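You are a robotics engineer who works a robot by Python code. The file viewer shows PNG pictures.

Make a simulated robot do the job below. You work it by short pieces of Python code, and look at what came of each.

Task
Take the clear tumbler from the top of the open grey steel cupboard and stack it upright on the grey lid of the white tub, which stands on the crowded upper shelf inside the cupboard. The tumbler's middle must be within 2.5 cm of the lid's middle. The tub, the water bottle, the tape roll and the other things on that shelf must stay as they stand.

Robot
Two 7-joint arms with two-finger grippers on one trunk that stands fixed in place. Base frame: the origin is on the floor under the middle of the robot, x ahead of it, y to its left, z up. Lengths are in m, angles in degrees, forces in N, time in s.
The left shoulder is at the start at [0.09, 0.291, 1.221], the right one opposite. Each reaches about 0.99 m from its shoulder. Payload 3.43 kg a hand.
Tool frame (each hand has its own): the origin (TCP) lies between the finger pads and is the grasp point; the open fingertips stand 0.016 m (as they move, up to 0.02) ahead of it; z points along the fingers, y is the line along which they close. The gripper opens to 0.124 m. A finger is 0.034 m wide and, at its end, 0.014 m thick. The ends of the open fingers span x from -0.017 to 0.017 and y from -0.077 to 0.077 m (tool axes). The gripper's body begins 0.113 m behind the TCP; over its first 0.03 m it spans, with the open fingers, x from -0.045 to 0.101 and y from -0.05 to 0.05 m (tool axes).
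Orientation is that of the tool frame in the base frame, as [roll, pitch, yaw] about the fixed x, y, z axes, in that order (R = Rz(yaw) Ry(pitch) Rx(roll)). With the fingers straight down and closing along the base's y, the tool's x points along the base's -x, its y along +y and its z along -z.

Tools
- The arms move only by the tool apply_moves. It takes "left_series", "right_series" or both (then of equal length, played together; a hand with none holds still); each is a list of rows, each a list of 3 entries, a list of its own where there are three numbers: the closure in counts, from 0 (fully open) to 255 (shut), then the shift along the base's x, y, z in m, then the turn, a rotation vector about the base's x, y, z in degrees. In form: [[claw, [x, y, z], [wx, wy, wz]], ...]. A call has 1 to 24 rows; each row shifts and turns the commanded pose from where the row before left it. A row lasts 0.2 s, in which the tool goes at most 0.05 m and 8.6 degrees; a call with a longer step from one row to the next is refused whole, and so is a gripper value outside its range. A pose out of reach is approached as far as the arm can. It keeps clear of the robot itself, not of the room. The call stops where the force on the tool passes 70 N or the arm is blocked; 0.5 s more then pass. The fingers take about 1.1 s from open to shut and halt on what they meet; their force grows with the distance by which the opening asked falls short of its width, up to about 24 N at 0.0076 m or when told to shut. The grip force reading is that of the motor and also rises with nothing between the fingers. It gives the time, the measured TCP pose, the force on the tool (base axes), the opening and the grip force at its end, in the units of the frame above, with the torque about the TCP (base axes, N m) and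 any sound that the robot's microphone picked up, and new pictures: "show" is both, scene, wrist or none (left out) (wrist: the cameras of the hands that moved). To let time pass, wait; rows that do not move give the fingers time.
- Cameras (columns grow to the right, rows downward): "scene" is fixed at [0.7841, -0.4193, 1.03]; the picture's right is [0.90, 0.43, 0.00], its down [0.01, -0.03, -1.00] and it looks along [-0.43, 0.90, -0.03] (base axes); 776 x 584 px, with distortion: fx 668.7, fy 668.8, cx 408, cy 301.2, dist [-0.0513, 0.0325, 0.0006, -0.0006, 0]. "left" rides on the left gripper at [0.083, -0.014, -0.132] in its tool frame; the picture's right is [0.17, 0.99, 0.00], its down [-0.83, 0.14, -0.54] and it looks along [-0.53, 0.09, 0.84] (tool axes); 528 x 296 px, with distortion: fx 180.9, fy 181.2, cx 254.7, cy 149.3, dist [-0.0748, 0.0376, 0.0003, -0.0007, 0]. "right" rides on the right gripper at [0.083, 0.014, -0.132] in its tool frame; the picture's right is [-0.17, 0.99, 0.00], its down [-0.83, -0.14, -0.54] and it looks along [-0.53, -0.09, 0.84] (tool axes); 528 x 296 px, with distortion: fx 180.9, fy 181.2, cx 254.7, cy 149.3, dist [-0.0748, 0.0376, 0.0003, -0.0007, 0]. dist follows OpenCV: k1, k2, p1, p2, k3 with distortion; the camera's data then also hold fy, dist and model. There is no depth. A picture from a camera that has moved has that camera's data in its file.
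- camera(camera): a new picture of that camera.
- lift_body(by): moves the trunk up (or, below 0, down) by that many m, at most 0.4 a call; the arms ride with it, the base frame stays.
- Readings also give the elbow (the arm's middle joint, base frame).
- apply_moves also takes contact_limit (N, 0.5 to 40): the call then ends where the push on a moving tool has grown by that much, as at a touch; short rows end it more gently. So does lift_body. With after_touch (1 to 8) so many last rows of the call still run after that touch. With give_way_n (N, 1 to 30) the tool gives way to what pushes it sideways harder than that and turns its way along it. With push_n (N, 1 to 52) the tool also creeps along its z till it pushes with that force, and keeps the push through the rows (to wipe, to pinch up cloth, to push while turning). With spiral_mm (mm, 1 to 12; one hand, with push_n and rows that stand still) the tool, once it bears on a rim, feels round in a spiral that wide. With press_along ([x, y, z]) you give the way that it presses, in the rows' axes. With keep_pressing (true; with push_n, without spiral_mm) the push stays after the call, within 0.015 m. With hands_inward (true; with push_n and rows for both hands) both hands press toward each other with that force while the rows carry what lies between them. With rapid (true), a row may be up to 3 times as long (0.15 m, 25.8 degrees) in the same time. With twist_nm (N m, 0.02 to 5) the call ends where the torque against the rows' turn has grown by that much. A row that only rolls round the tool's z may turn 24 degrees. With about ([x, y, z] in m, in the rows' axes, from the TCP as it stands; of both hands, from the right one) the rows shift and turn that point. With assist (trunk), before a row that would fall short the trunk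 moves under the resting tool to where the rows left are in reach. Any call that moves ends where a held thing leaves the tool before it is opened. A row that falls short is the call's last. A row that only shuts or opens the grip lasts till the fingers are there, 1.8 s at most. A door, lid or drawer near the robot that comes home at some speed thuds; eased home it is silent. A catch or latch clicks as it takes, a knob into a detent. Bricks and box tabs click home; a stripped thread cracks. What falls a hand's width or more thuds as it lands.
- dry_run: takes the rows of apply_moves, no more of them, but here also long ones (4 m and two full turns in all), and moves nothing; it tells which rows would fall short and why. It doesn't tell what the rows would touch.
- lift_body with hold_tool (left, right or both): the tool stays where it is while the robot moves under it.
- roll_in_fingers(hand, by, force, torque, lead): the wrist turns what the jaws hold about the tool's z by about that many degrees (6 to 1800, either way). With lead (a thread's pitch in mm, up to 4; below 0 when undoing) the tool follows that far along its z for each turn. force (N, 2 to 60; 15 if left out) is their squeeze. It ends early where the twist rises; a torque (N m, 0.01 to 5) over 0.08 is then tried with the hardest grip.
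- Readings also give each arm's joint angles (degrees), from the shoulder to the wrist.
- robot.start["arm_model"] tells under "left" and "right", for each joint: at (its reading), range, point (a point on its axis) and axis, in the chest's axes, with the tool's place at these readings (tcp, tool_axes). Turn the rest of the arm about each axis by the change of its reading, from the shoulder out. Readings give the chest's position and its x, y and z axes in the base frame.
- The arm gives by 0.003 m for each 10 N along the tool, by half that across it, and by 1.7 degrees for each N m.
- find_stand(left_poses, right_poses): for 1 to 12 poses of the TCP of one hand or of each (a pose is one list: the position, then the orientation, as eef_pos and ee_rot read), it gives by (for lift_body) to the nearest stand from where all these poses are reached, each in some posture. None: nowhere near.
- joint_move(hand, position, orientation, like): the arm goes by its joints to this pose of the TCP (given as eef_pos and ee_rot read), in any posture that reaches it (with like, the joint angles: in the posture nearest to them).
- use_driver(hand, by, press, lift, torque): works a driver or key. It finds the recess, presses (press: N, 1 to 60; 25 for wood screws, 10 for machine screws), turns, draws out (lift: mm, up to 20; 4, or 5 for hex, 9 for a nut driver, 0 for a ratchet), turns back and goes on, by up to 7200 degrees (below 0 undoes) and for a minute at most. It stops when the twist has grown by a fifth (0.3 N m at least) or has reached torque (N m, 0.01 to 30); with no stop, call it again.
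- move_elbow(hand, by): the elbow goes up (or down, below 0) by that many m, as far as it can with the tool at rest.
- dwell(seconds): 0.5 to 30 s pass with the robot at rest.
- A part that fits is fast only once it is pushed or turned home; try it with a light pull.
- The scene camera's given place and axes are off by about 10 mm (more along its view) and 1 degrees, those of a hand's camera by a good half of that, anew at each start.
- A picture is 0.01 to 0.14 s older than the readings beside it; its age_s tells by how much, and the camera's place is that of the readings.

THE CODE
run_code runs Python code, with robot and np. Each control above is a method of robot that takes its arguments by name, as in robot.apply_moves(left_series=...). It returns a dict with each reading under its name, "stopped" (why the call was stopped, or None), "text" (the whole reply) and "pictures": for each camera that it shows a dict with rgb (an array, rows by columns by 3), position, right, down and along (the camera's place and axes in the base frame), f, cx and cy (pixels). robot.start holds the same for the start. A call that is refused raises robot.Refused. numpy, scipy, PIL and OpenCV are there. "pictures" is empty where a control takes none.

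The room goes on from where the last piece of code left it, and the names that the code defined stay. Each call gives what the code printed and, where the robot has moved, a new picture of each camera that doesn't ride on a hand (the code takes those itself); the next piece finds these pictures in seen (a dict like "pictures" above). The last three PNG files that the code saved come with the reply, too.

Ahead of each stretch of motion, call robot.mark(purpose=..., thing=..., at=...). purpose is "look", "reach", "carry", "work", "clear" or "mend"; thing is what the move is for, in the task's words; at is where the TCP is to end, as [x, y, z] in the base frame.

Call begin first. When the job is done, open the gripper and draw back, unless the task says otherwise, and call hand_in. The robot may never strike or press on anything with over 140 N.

Request:
begin()

```text
The code runs in /workdir/runs/start0.
time_s: 0.0
left_eef_pos: [0.4604, 0.5317, 1.1836]
left_ee_rot: [-180.0, 0.0, 180.0]
left_contact_force: [-0.6, 0.4, -0.5]
left_torque: [-0.01, -0.03, -0.02]
left_grip_width: 0.1239
left_finger_force: 0.1
left_joint angles: [21.6, 134.7, 18.2, 100.8, -83.2, 43.5, 115.2]
left_elbow: [0.172, 0.5581, 1.4899]
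right_eef_pos: [0.432, 0.0017, 1.194]
right_ee_rot: [-180.0, 0.1, 180.0]
right_contact_force: [-0.2, 0.4, 0.1]
right_torque: [0.0, 0.02, 0.02]
right_grip_width: 0.124
right_finger_force: 0.0
right_joint angles: [169.6, 3.6, -94.7, 98.7, -79.9, 46.4, -172.5]
right_elbow: [0.3534, -0.2833, 1.5057]
trunk travel left (down, up): [-0.375, 0.215]
chest position: [0.0728, 0.0007, 1.232]
chest axes: [[0.8468, 0.0, -0.5319], [0.0, 1.0, 0.0], [0.5319, 0.0, 0.8468]]
at 0 s; pictures: scene
```

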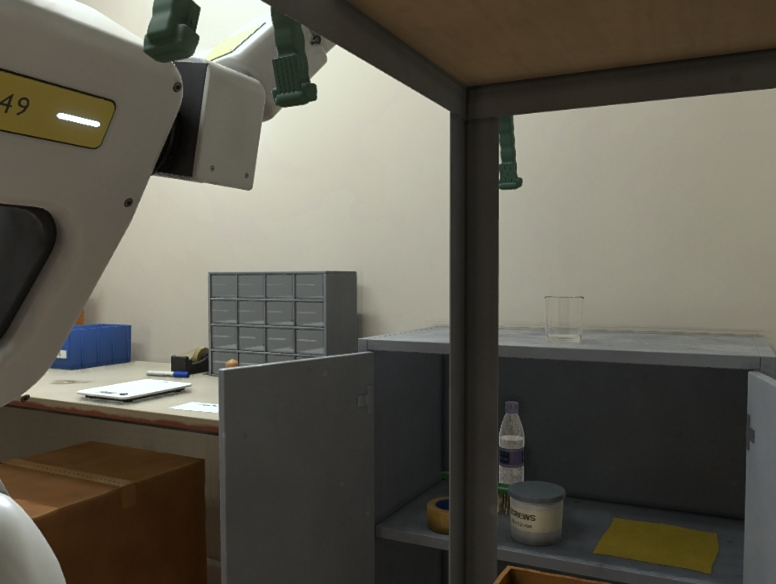

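```python
from PIL import Image
import cv2, json
print(robot.start.keys())
print(robot.start['arm_model'])
P={}
for c in ['scene','left','right']:
    r=robot.camera(camera=c)
    p=r['pictures'][c]; P[c]=p
    print({k:v for k,v in p.items() if k!='rgb'})
    im=Image.fromarray(p['rgb'])
    im.resize((im.width*2,im.height*2),Image.LANCZOS).save(f'{c}0.png')
```

```text
dict_keys(['stopped', 'text', 'time_s', 'left_eef_pos', 'left_ee_rot', 'left_contact_force', 'left_torque', 'left_grip_width', 'left_finger_force', 'left_joint angles', 'left_elbow', 'right_eef_pos', 'right_ee_rot', 'right_contact_force', 'right_torque', 'right_grip_width', 'right_finger_force', 'right_joint angles', 'right_elbow', 'trunk travel left (down, up)', 'chest position', 'chest axes', 'pictures', 'arm_model'])
{'left': {'at': [21.6, 134.72, 18.18, 100.83, -83.15, 43.45, 115.23], 'range': [[-66.0, 170.0], [-23.0, 147.0], [-147.0, 147.0], [2.0, 144.0], [-84.0, 84.0], [-115.0, 115.0], [-172.0, 172.0]], 'point': [[0.02, 0.2161, 0.0], [0.02, 0.291, 0.0], [-0.0099, 0.373, 0.0755], [-0.0539, 0.5573, 0.2696], [0.1726, 0.4825, 0.4099], [0.2235, 0.5324, 0.3731], [0.2528, 0.5324, 0.3265]], 'axis': [[0.0, -1.0, 0.0], [0.9298, 0.0, 0.3682], [0.2591, -0.7106, -0.6542], [0.5386, 0.6685, -0.5128], [0.1039, -0.6567, -0.747], [-0.766, 0.4263, -0.4812], [-0.532, 0.0, 0.8467]], 'slides': [False, False, False, False, False, False, False], 'tcp': [0.3539, 0.5324, 0.1656], 'tool_axes': [[-0.8467, 0.0001, -0.532], [0.0, 1.0, 0.0001], [0.532, 0.0, -0.8467]]}, 'right': {'at': [169.6, 3.62, -94.66, 98.67, -79.89, 46.37, -172.46], 'range': [[-66.0, 170.0], [-23.0, 147.0], [-147.0, 147.0], [2.0, 144.0], [-84.0, 84.0], [-115.0, 115.0], [-172.0, 172.0]], 'point': [[0.02, -0.216, 0.0], [0.02, -0.291, 0.0], [0.0408, -0.2983,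 0.1133], [0.0923, -0.2833, 0.3792], [0.1158, -0.0075, 0.3828], [0.1941, 0.0, 0.3667], [0.2235, 0.0001, 0.3202]], 'axis': [[0.0, -1.0, 0.0], [0.9836, 0.0, -0.1806], [0.1802, -0.0631, 0.9816], [-0.9794, 0.0811, 0.185], [0.1919, 0.0875, 0.9775], [-0.1097, 0.9917, -0.0672], [0.5341, 0.0018, -0.8454]], 'slides': [False, False, False, False, False, False, False], 'tcp': [0.3249, 0.0005, 0.1596], 'tool_axes': [[-0.8455, 0.0026, -0.534], [0.0013, 1.0, 0.0029], [0.5341, 0.0018, -0.8454]]}}
{'position': array([ 0.7841, -0.4193,  1.03  ]), 'right': array([0.9042, 0.427 , 0.    ]), 'down': array([ 0.0133, -0.0282, -0.9995]), 'along': array([-0.4268,  0.9038, -0.0312]), 'f': 668.7, 'cx': 408.0, 'cy': 301.2, 'fy': 668.8, 'dist': array([-0.0513,  0.0325,  0.0006, -0.0006,  0.    ]), 'model': 'radial', 'age_s': 0.068}
{'position': array([0.3784, 0.5185, 1.317 ]), 'right': array([-1.658e-01,  9.862e-01, -5.000e-04]), 'down': array([0.831 , 0.14  , 0.5383]), 'along': array([ 0.531 ,  0.0889, -0.8427]), 'f': 180.9, 'cx': 254.7, 'cy': 149.3, 'fy': 181.2, 'dist': array([-0.0748,  0.0376,  0.0003, -0.0007,  0.    ]), 'model': 'radial', 'age_s': 0.037}
{'position': array([0.3477, 0.0146, 1.3258]), 'right': array([0.168 , 0.9858, 0.0016]), 'down': array([ 0.8291, -0.1422,  0.5407]), 'along': array([ 0.5333, -0.0894, -0.8413]), 'f': 180.9, 'cx': 254.7, 'cy': 149.3, 'fy': 181.2, 'dist': array([-0.0748,  0.0376,  0.0003, -0.0007,  0.    ]), 'model': 'radial', 'age_s': 0.041}
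at 0 s; pictures: scene0.png, left0.png, right0.png
```

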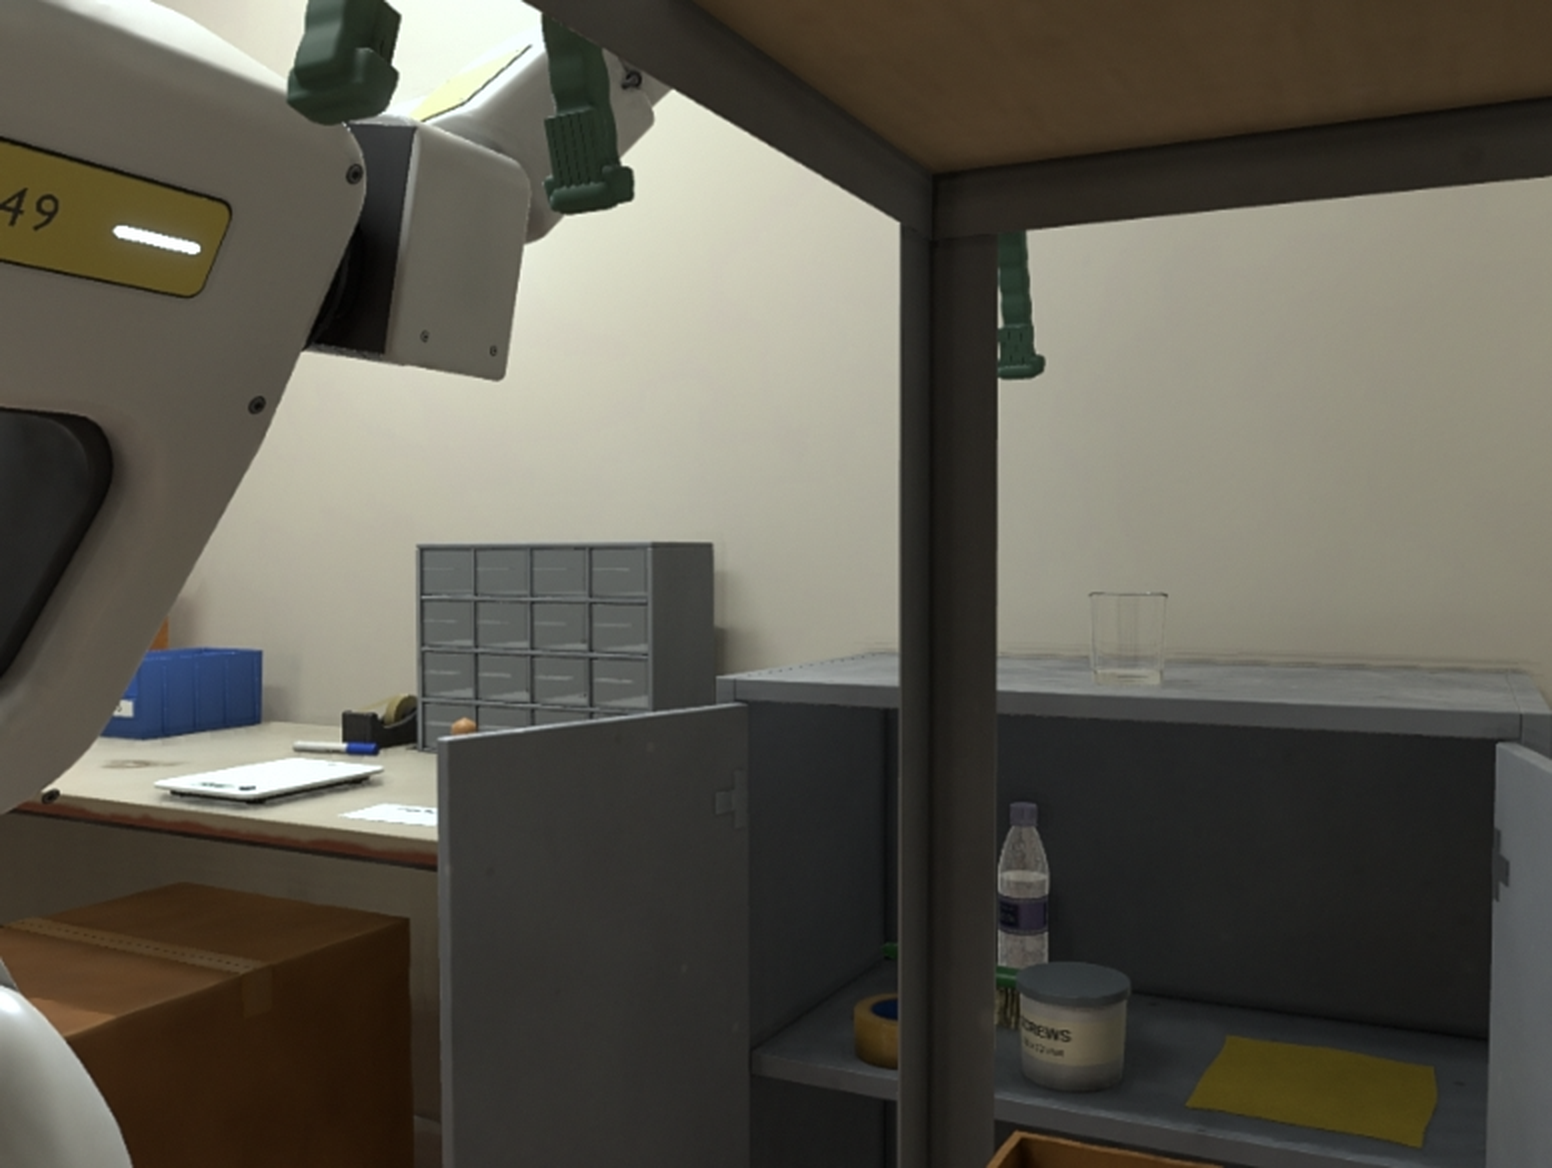

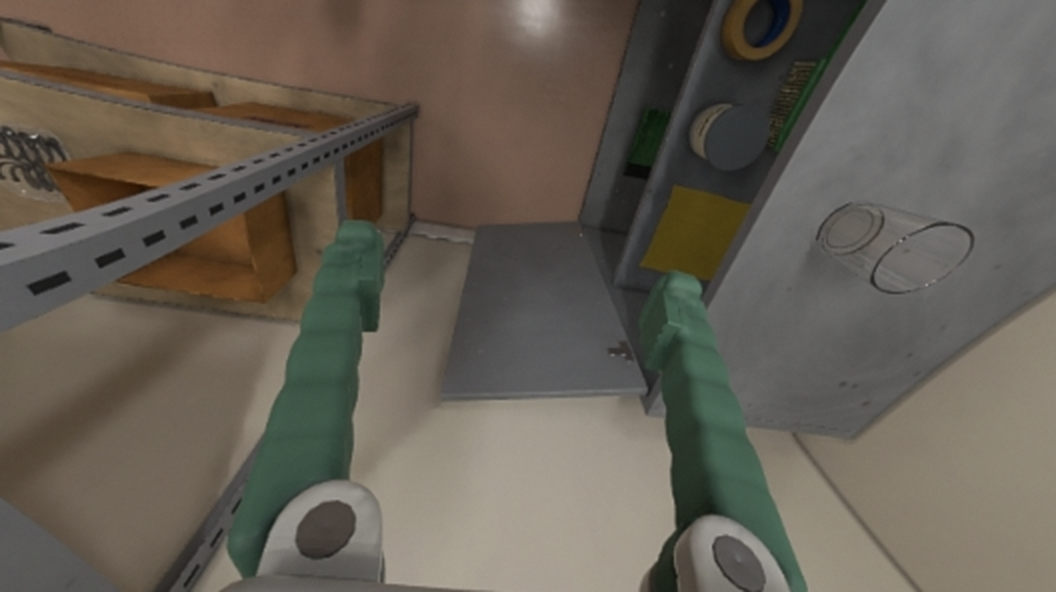

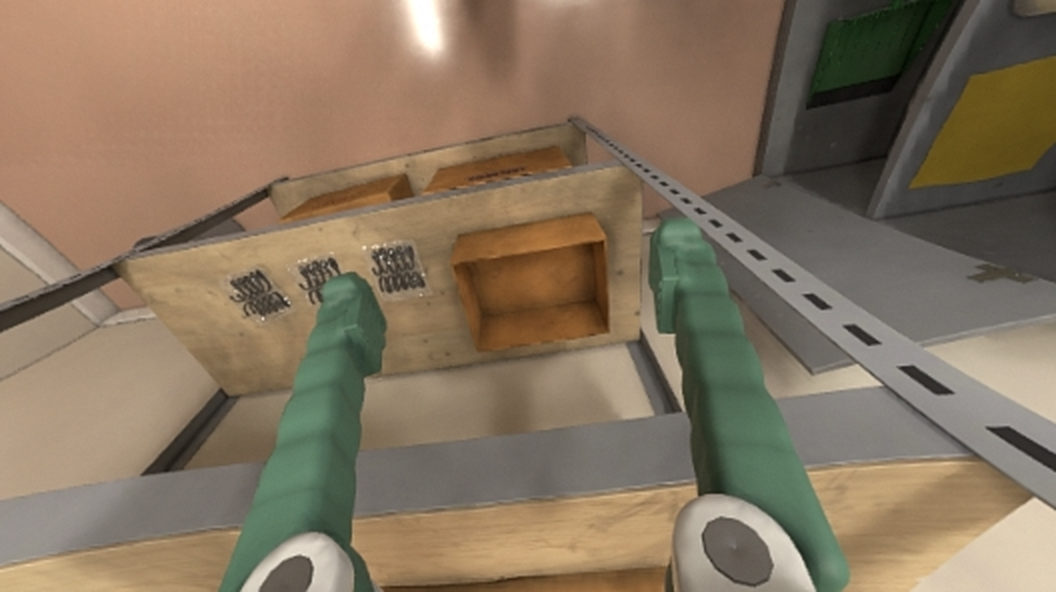

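```python
def ray(p,u,v):
    K=np.array([[p['f'],0,p['cx']],[0,p['fy'],p['cy']],[0,0,1.]])
    xy=cv2.undistortPointsIter(np.array([[[u,v]]],float),K,np.array(p['dist'],float),None,None,(3,100,1e-9))[0,0]
    d=xy[0]*p['right']+xy[1]*p['down']+p['along']
    return np.array(p['position']),d/np.linalg.norm(d)
def proj(p,X):
    X=np.atleast_2d(np.array(X,float))-p['position']
    c=np.stack([X@p['right'],X@p['down'],X@p['along']],1)
    K=np.array([[p['f'],0,p['cx']],[0,p['fy'],p['cy']],[0,0,1.]])
    return cv2.projectPoints(c,np.zeros(3),np.zeros(3),K,np.array(p['dist'],float))[0][:,0]
def tri(*obs):
    A=np.zeros((3,3));b=np.zeros(3);R=[]
    for p,u,v in obs:
        o,d=ray(p,u,v);M=np.eye(3)-np.outer(d,d);A+=M;b+=M@o;R.append((o,M))
    X=np.linalg.solve(A,b)
    return X,[float(np.linalg.norm(M@(X-o))) for o,M in R]
def onplane(p,u,v,ax,val):
    o,d=ray(p,u,v);t=(val-o[ax])/d[ax];return o+t*d
def crop(p,box,s,name,gain=1.0,grid=10):
    from PIL import ImageDraw
    a=np.clip(p['rgb'].astype(float)*gain,0,255).astype(np.uint8)
    im=Image.fromarray(a).crop(box);im=im.resize((im.width*s,im.height*s),Image.BICUBIC)
    d=ImageDraw.Draw(im)
    for x in range((box[0]//grid+1)*grid,box[2],grid):
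        X=(x-box[0]+.5)*s;d.line([X,0,X,8],fill=(255,255,0));d.text((X+2,8),str(x),fill=(255,255,0))
    for y in range((box[1]//grid+1)*grid,box[3],grid):
        Y=(y-box[1]+.5)*s;d.line([0,Y,8,Y],fill=(255,255,0));d.text((10,Y-4),str(y),fill=(255,255,0))
    im.save(name);return im
crop(P['scene'],(520,280,610,370),12,'a.png')
crop(P['scene'],(410,390,610,570),6,'b.png',gain=1.8)
crop(P['left'],(290,0,510,220),6,'c.png',gain=1.4)
```

```text
at 0 s; pictures: a.png, b.png, c.png
```

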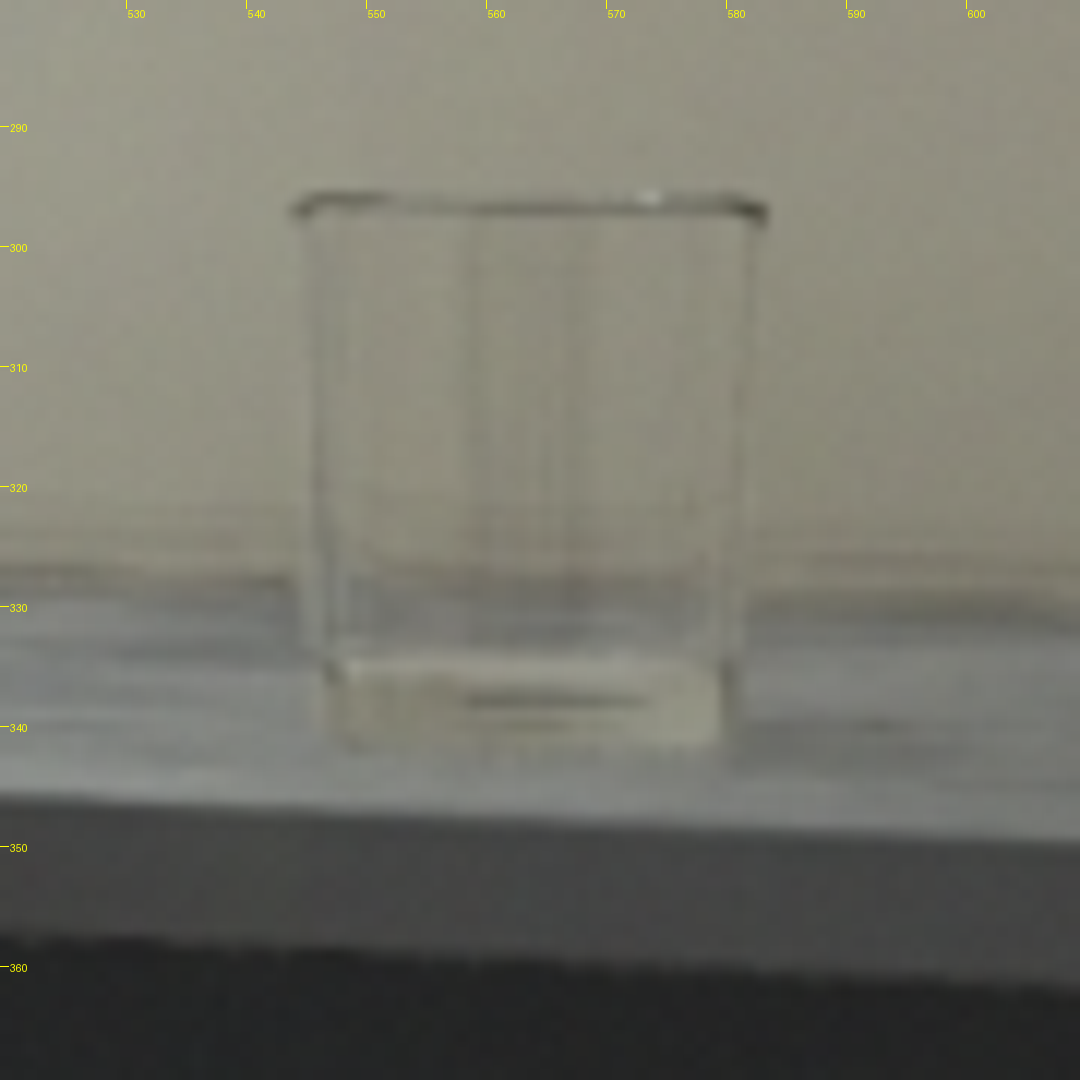

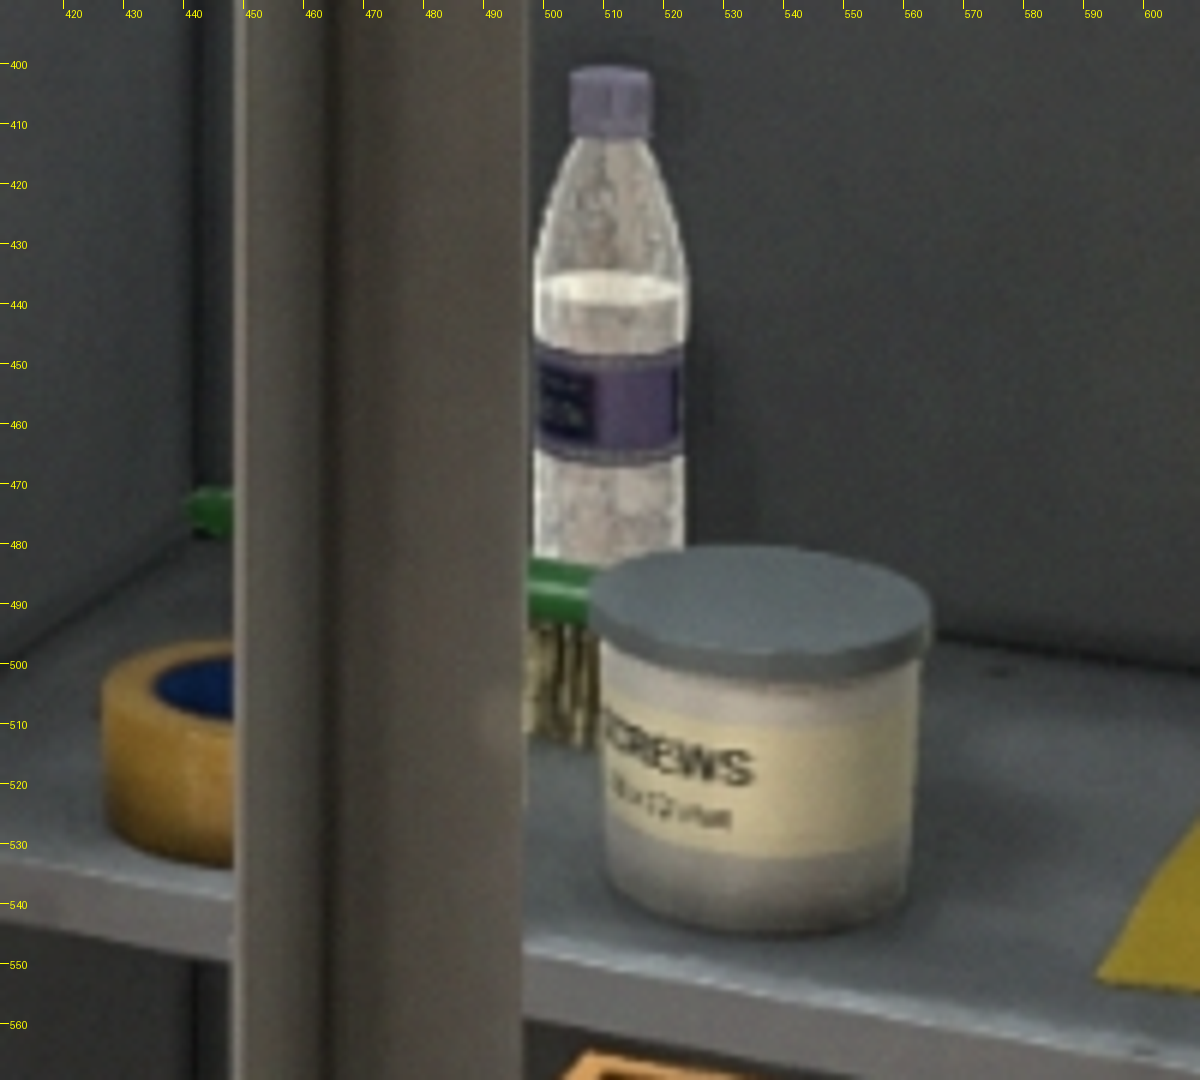

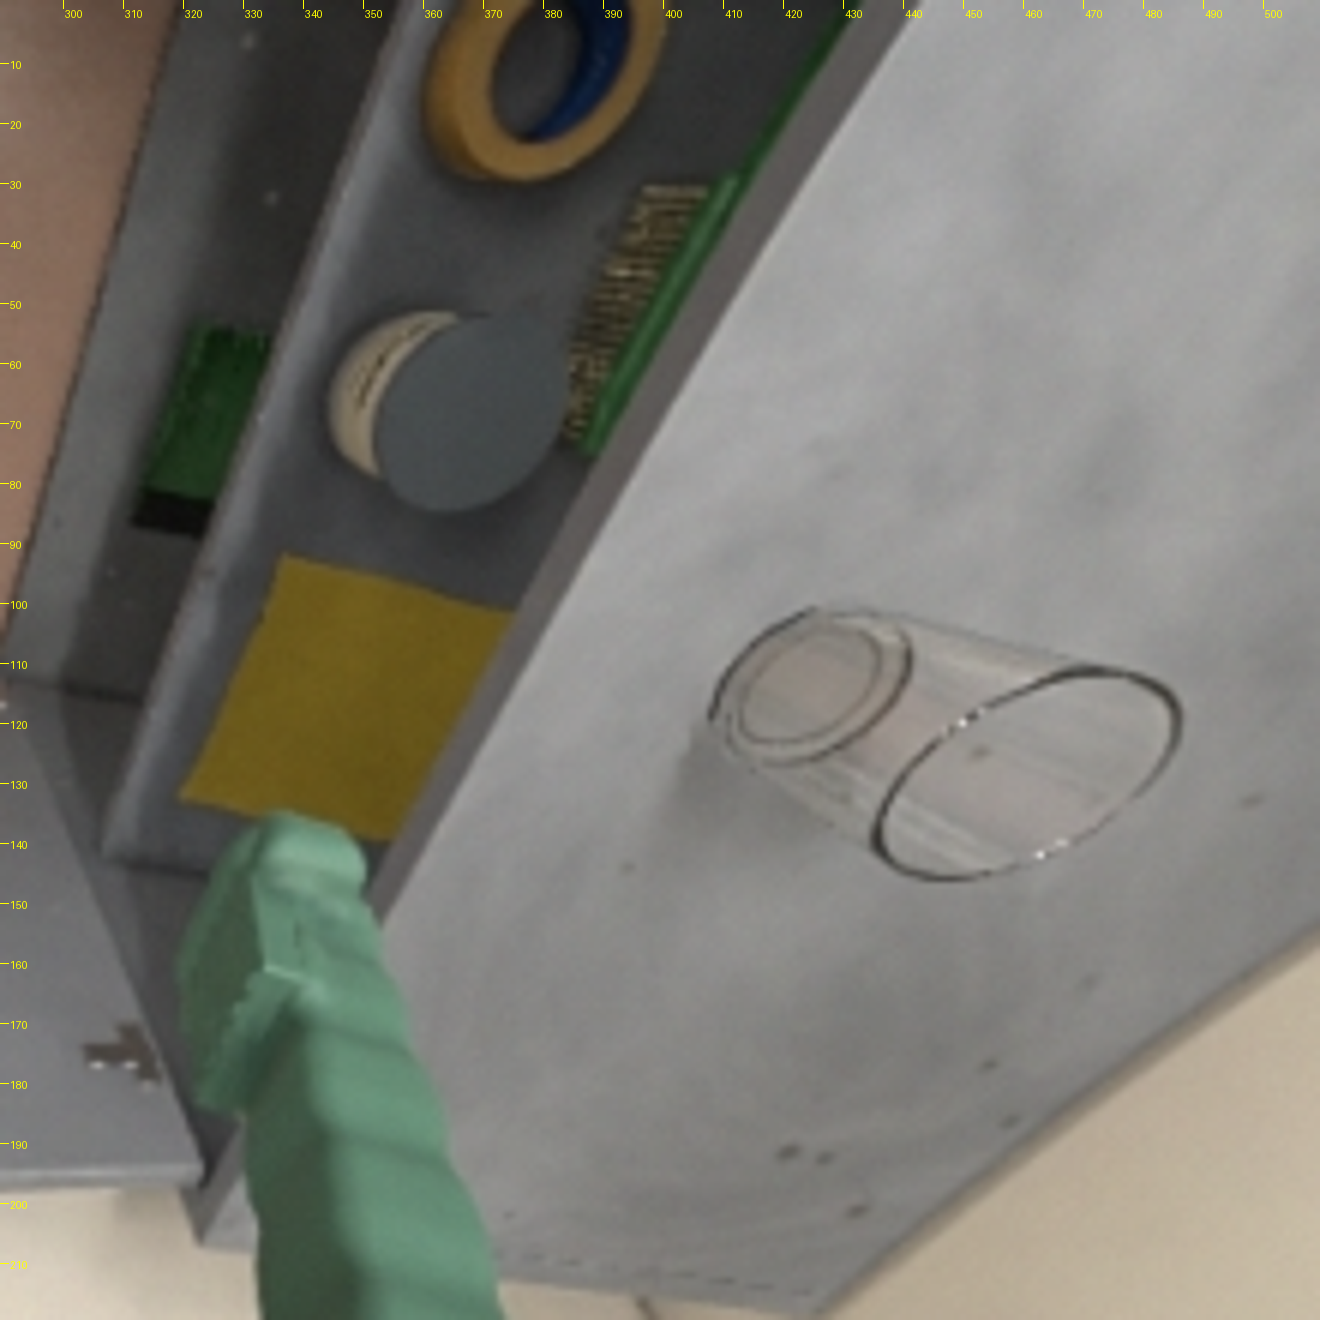

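```python
np.set_printoptions(precision=4,suppress=True)
S,L,Rr=P['scene'],P['left'],P['right']
print('rim',tri((S,563.5,296.5),(L,460,128.5)))
print('base inner',tri((S,563.3,335),(L,424.5,114)))
print('lid',tri((S,536.3,489.5),(L,368,68)))
print('cloth front left',tri((S,592.5,552.5),(L,336.5,91.5)))
print('cloth front right',tri((S,711.5,572.5),(L,319,132.5)),tri((S,711.5,572.5),(L,319,132.5),(Rr,455,93.5)))
crop(S,(330,300,776,584),3,'a.png',gain=1.6,grid=20)
crop(L,(200,60,460,260),5,'b.png',gain=1.3,grid=20)
crop(Rr,(270,0,528,250),5,'c.png',gain=1.3,grid=20)
```

```text
rim (array([0.4748, 0.9704, 0.991 ]), [0.011430357446230223, 0.011430357446230102])
base inner (array([0.4755, 0.9627, 0.9117]), [0.012279061229087503, 0.012279061229087316])
lid (array([0.4166, 0.9726, 0.5787]), [0.013777826280225492, 0.013777826280225391])
cloth front left (array([0.5435, 0.937 , 0.4746]), [0.01369141475939201, 0.01369141475939185])
cloth front right (array([0.7659, 0.9309, 0.4732]), [0.014701712328053793, 0.014701712328053665]) (array([0.758 , 0.9363, 0.4681]), [0.022863730459140693, 0.00908255783086644, 0.01785414949428038])
at 0 s; pictures: a.png, b.png, c.png
```

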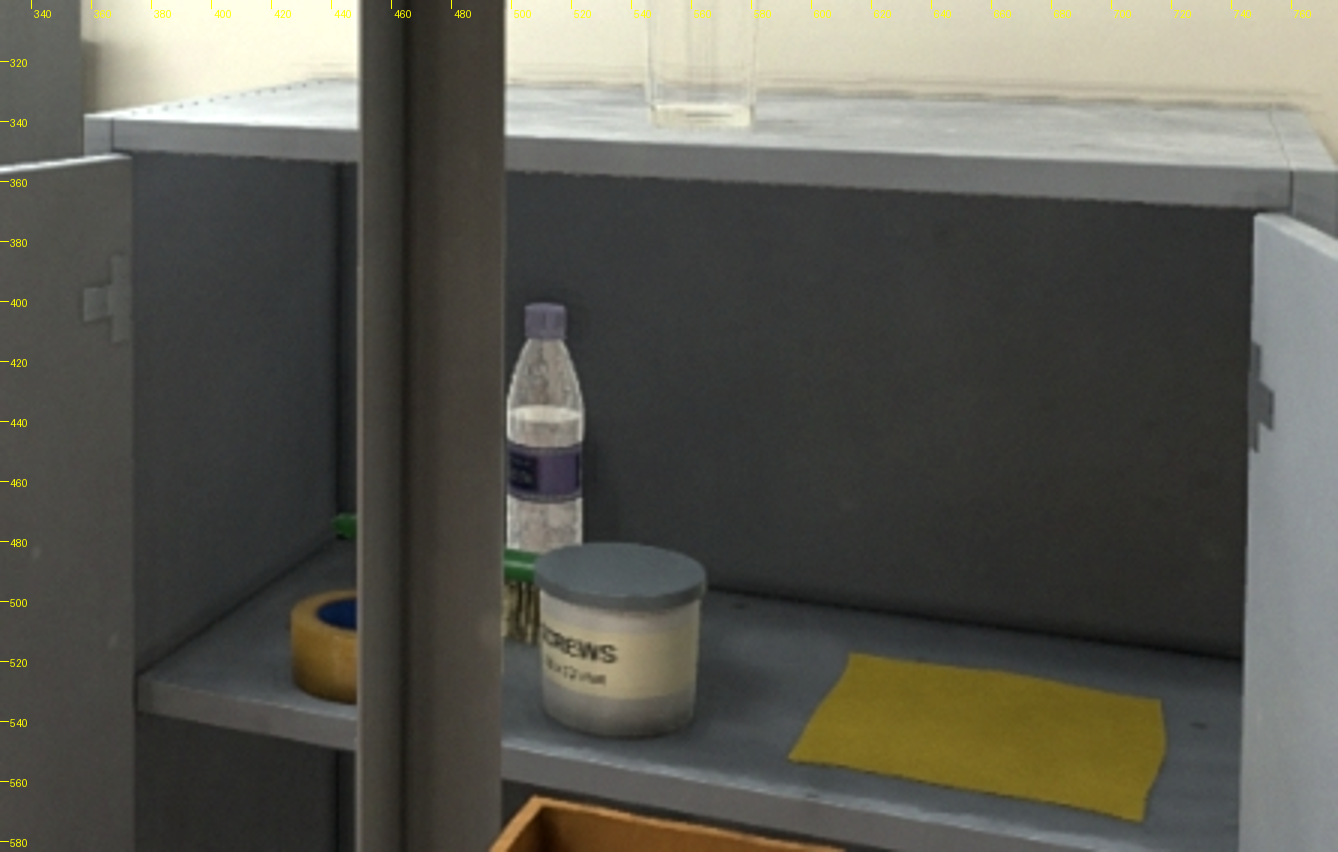

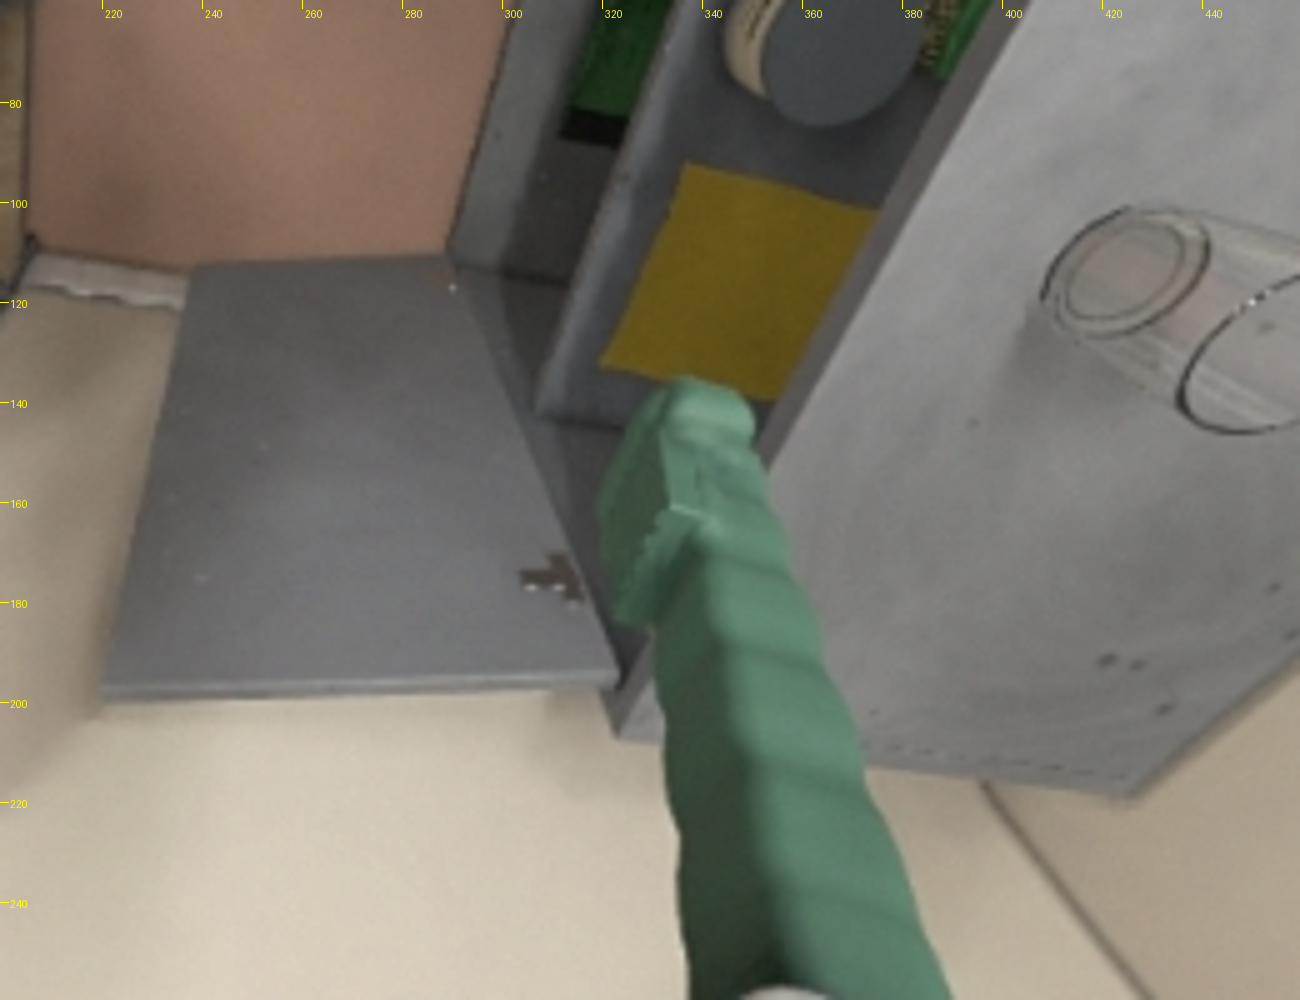

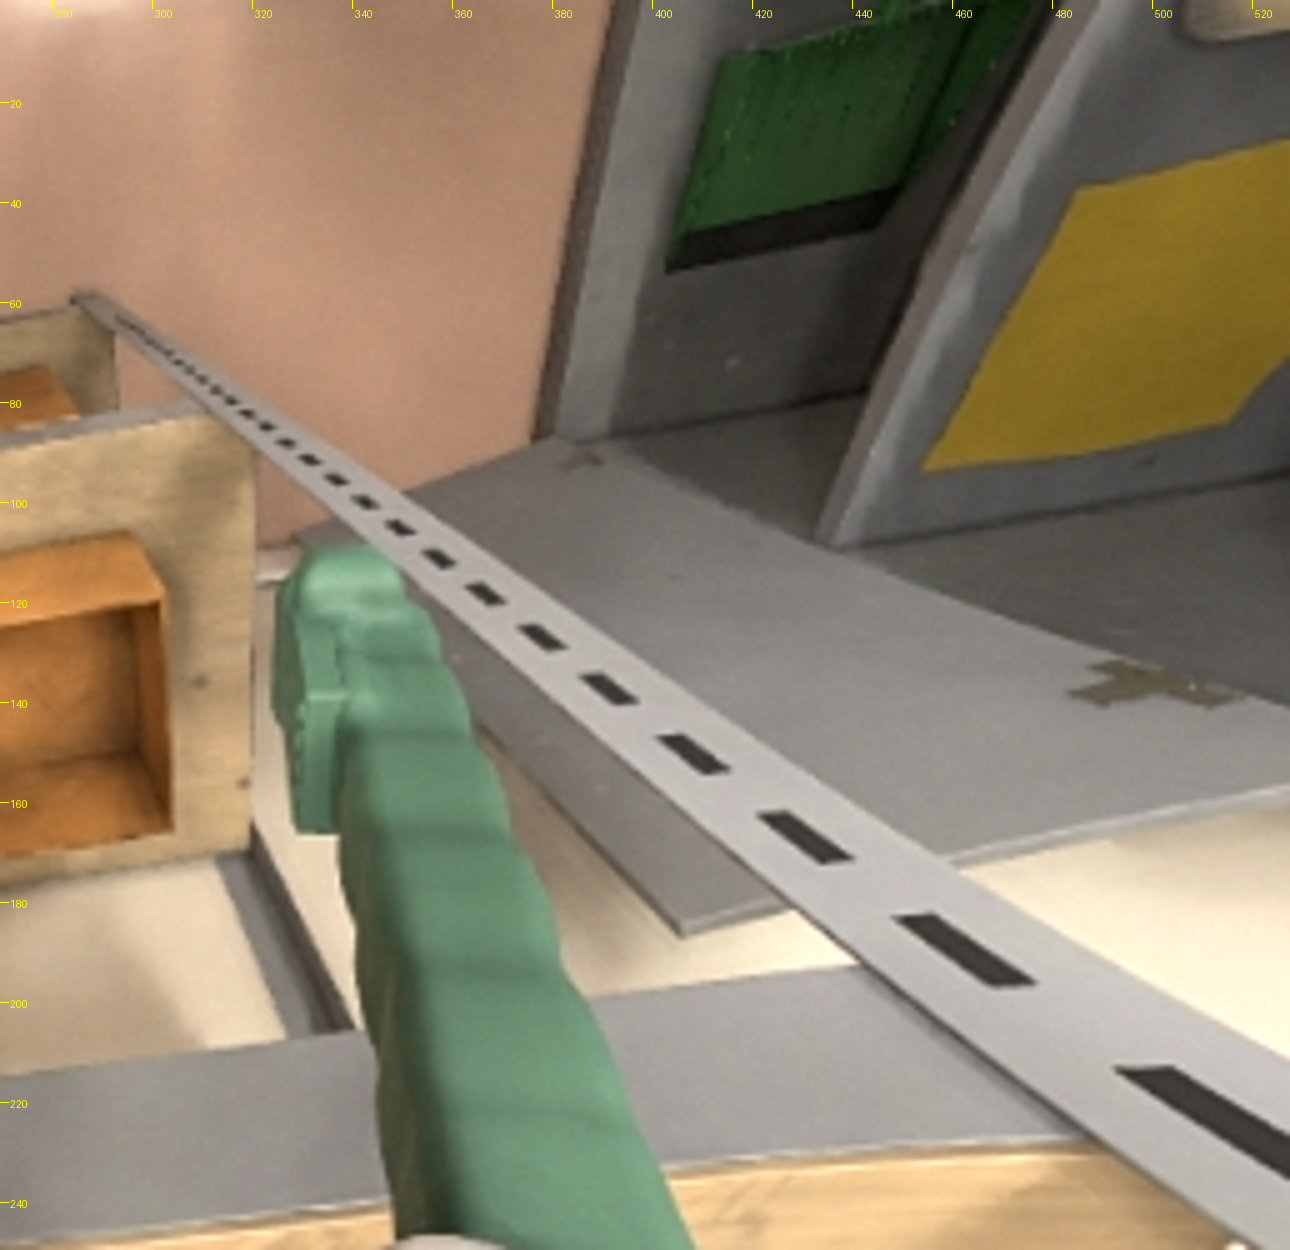

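```python
from PIL import ImageDraw
def overlay(p,pts,box,s,name,gain=1.0,grid=20,lines=[]):
    im=crop(p,box,s,name,gain,grid);d=ImageDraw.Draw(im)
    def q(X):
        uv=proj(p,X);return (uv-np.array(box[:2])+.5)*s
    if len(pts):
      for u,v in q(pts): d.ellipse([u-2,v-2,u+2,v+2],fill=(255,0,0))
    for ln in lines:
        ln=np.array(ln); 
        if len(ln)==2: ln=np.linspace(ln[0],ln[1],20)
        ln=ln[(ln-p['position'])@p['along']>0.03]
        if len(ln)>1: d.line([tuple(a) for a in q(ln)],fill=(0,255,255),width=1)
    im.save(name)
def tips(pos):
    return [np.array(pos)+[sx*0.017,sy*y,-0.016] for sx in(-1,1) for sy in(-1,1) for y in(0.062,0.077)]
overlay(S,tips(robot.start['right_eef_pos']),(120,0,340,130),5,'a.png',1.5,10)
overlay(S,tips(robot.start['left_eef_pos']),(430,70,560,210),7,'b.png',1.3,10)
crop(L,(0,0,264,200),5,'c.png',1.2,20)
```

```text
at 0 s; pictures: a.png, b.png, c.png
```

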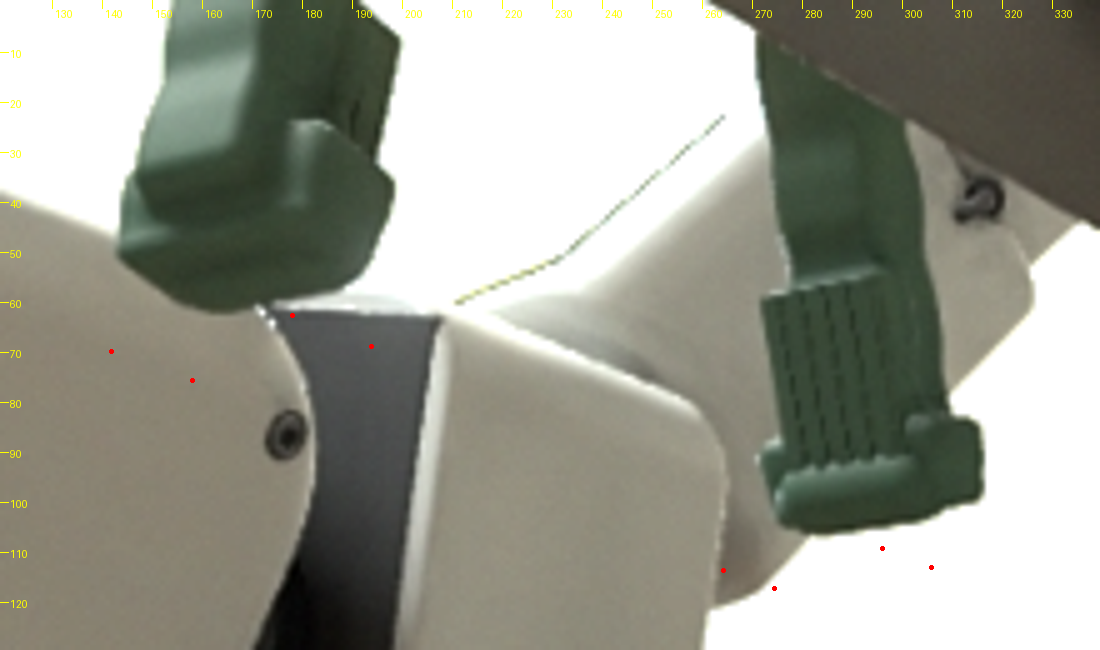

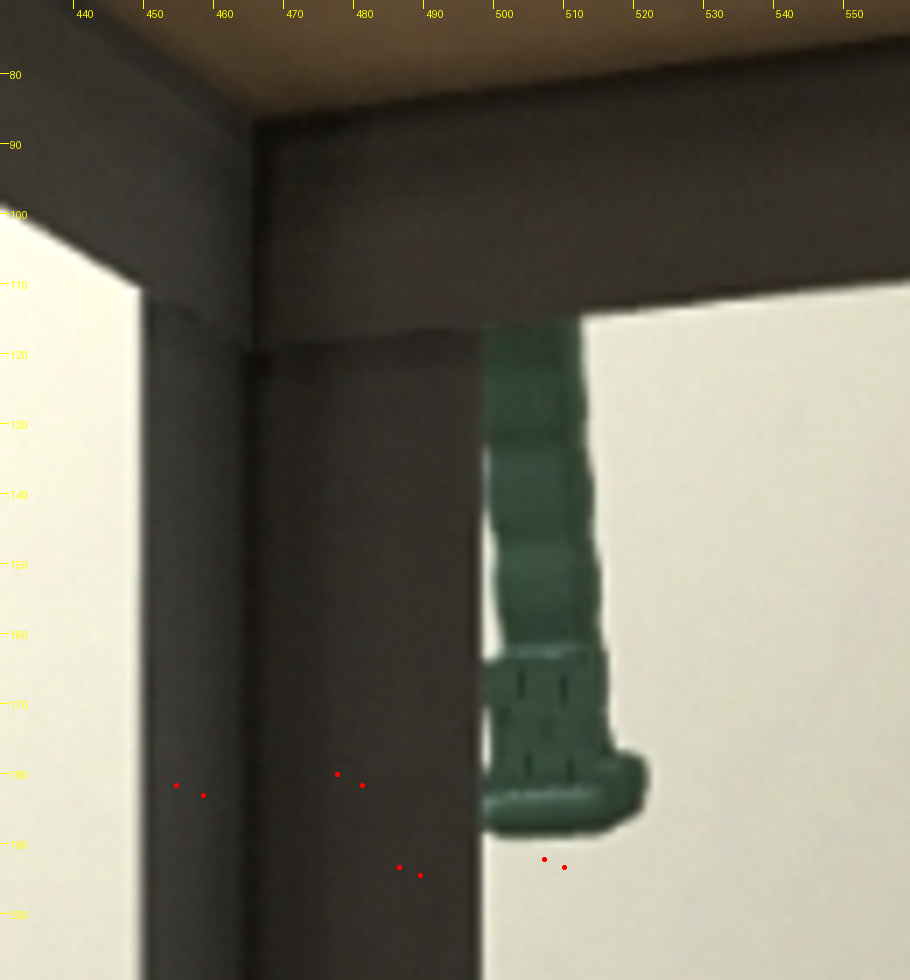

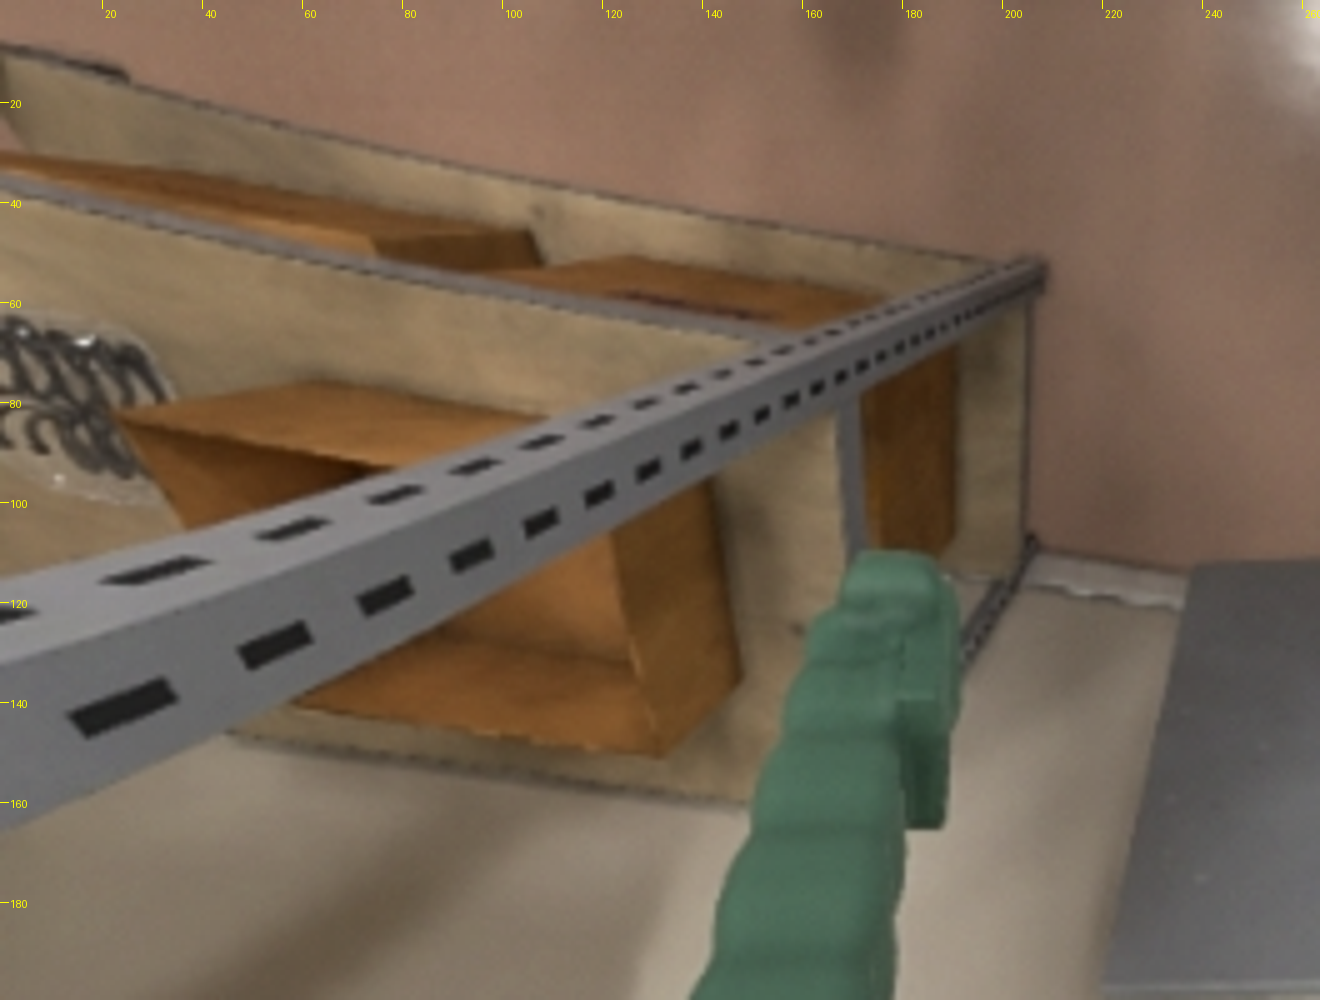

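```python
from scipy.spatial.transform import Rotation as Rot
from scipy.optimize import least_squares
def adj(p,x):
    q=dict(p);R0=np.stack([p['right'],p['down'],p['along']],1)
    U,_,Vt=np.linalg.svd(R0);R0=U@Vt
    R=R0@Rot.from_rotvec(x[3:6]).as_matrix()
    q['position']=p['position']+R0@x[:3];q['right'],q['down'],q['along']=R.T
    return q
obs={
 'rim':{'S':(563.5,296.5),'L':(460,128.3)},
 'binner':{'S':(563.3,335),'L':(424.3,114)},
 'lid':{'S':(536.3,489.5),'L':(368,68)},
 'cfl':{'S':(592.5,552.5),'L':(336.5,91.5),'R':(484.5,37.2)},
 'cfr':{'S':(710.5,573),'L':(319,132.5),'R':(454,93.3)},
 'cbr':{'S':(716.5,532.5),'R':(515.5,84)},
 'topbr':{'S':(762,336),'L':(425.5,219)},
 'doorh':{'S':(747.5,371),'L':(323,194.5)},
 'doorf':{'L':(220,197),'R':(406,185)},
 'hinge':{'S':(753,435),'L':(303.5,175.5),'R':(483,138)},
 'shelfr':{'L':(307.5,142),'R':(436,108)},
 'green':{'L':(311.5,87),'R':(402.5,54)},
 'foot':{'L':(207,53),'R':(286,58)},
 'boxc':{'S':(508,565.5),'L':(124,97),'R':(302,119.5)},
 'boxd':{'L':(22.5,81.5),'R':(226.5,132)},
 'boxe':{'L':(132,150),'R':(304,166)},
}
obs.pop('boxc')
names=list(obs)
cams={'S':S,'L':L,'R':Rr}
X0=np.array([tri(*[(cams[c],*uv) for c,uv in obs[n].items()])[0] for n in names])
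rp=np.array(robot.start['right_eef_pos']);lp=np.array(robot.start['left_eef_pos'])
known=[(rp+[0,-.0695,-.016],(171,55)),(rp+[0,.0695,-.016],(293.8,102)),(lp+[0,.0695,-.016],(509.5,187.5))]
def res(x):
    C={c:adj(cams[c],x[6*i:6*i+6]) for i,c in enumerate('SLR')}
    X=x[18:].reshape(-1,3);r=[]
    for n,Xi in zip(names,X):
        for c,uv in obs[n].items(): r+=list((proj(C[c],Xi)[0]-uv)/0.8)
    for Xi,uv in known: r+=list((proj(C['S'],Xi)[0]-uv)/2.0)
    r+=list(x[:3]/[.007,.007,.012])+list(x[3:6]/np.radians(.7))
    for i in(6,12): r+=list(x[i:i+3]/.004)+list(x[i+3:i+6]/np.radians(.4))
    g=dict(zip(names,X))
    r+=[g['foot'][2]/.02,(g['cfl'][2]-g['cfr'][2])/.002,(g['cbr'][2]-g['cfr'][2])/.002,(g['shelfr'][2]-g['cfr'][2])/.004,(g['doorh'][2]-g['doorf'][2])/.003]
    r+=list((g['rim']-g['binner'])[:2]/.002)
    return np.array(r)
sol=least_squares(res,np.r_[np.zeros(18),X0.ravel()],loss='soft_l1')
x=sol.x
for i,c in enumerate('SLR'): print(c,x[6*i:6*i+3],np.degrees(x[6*i+3:6*i+6]))
for n,Xi in zip(names,x[18:].reshape(-1,3)): print(n,Xi)
print(np.round(res(x),1))
S2,L2,R2=[adj(cams[c],x[6*i:6*i+6]) for i,c in enumerate('SLR')]
```

```text
S [-0.0008  0.0079  0.0146] [ 0.1445 -0.9155  0.3289]
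L [-0.0002  0.0021  0.0007] [ 0.0422 -0.1899 -0.5792]
R [ 0.0012 -0.0011  0.001 ] [-0.325   0.0352  0.5009]
rim [0.4618 0.9524 0.9916]
binner [0.4624 0.9506 0.911 ]
lid [0.4044 0.9569 0.5837]
cfl [0.5286 0.9234 0.4816]
cfr [0.7454 0.9196 0.4812]
cbr [0.7511 1.1413 0.4813]
topbr [0.8366 1.2512 0.898 ]
doorh [0.8007 0.8322 0.8704]
doorf [0.8847 0.4773 0.8707]
hinge [0.8085 0.7819 0.7728]
shelfr [0.8104 0.8726 0.4804]
green [0.6081 0.9398 0.0648]
foot [ 0.5251  0.2109 -0.011 ]
boxd [ 0.6075 -0.1225  0.7857]
boxe [0.8046 0.1312 0.7792]
[-0.2 -0.7 -0.6 -0.1  0.2  0.6  1.  -0.  -0.3  0.1  0.1  0.5 -0.2  0.2
  0.7  0.2 -0.1  0.3 -0.1 -0.3  1.   0.1 -1.   0.3  0.2 -0.1 -0.2 -0.7
  0.  -0.   0.  -0.1  0.3 -0.3  0.  -1.2 -0.   0.7 -0.1 -0.7 -0.1  0.5
 -0.8 -0.5  1.   1.8 -0.4 -0.3  0.4  0.3 -0.1  0.4 -0.  -0.3 -0.2 -0.8
  0.4  0.7 -0.1  0.3 -0.  -0.3 -0.1  0.6 -0.1 -0.7  0.4 -0.  -0.6  0.3
  0.4  0.2 -0.1  1.1  1.2  0.2 -1.3  0.5 -0.1  0.5  0.2  0.1 -0.5 -1.4
  0.3 -0.3  0.3 -0.8  0.1  1.3 -0.5  0.2  0.1 -0.2 -0.1 -0.3  0.9]
at 0 s; pictures: none, as the robot has not moved
```

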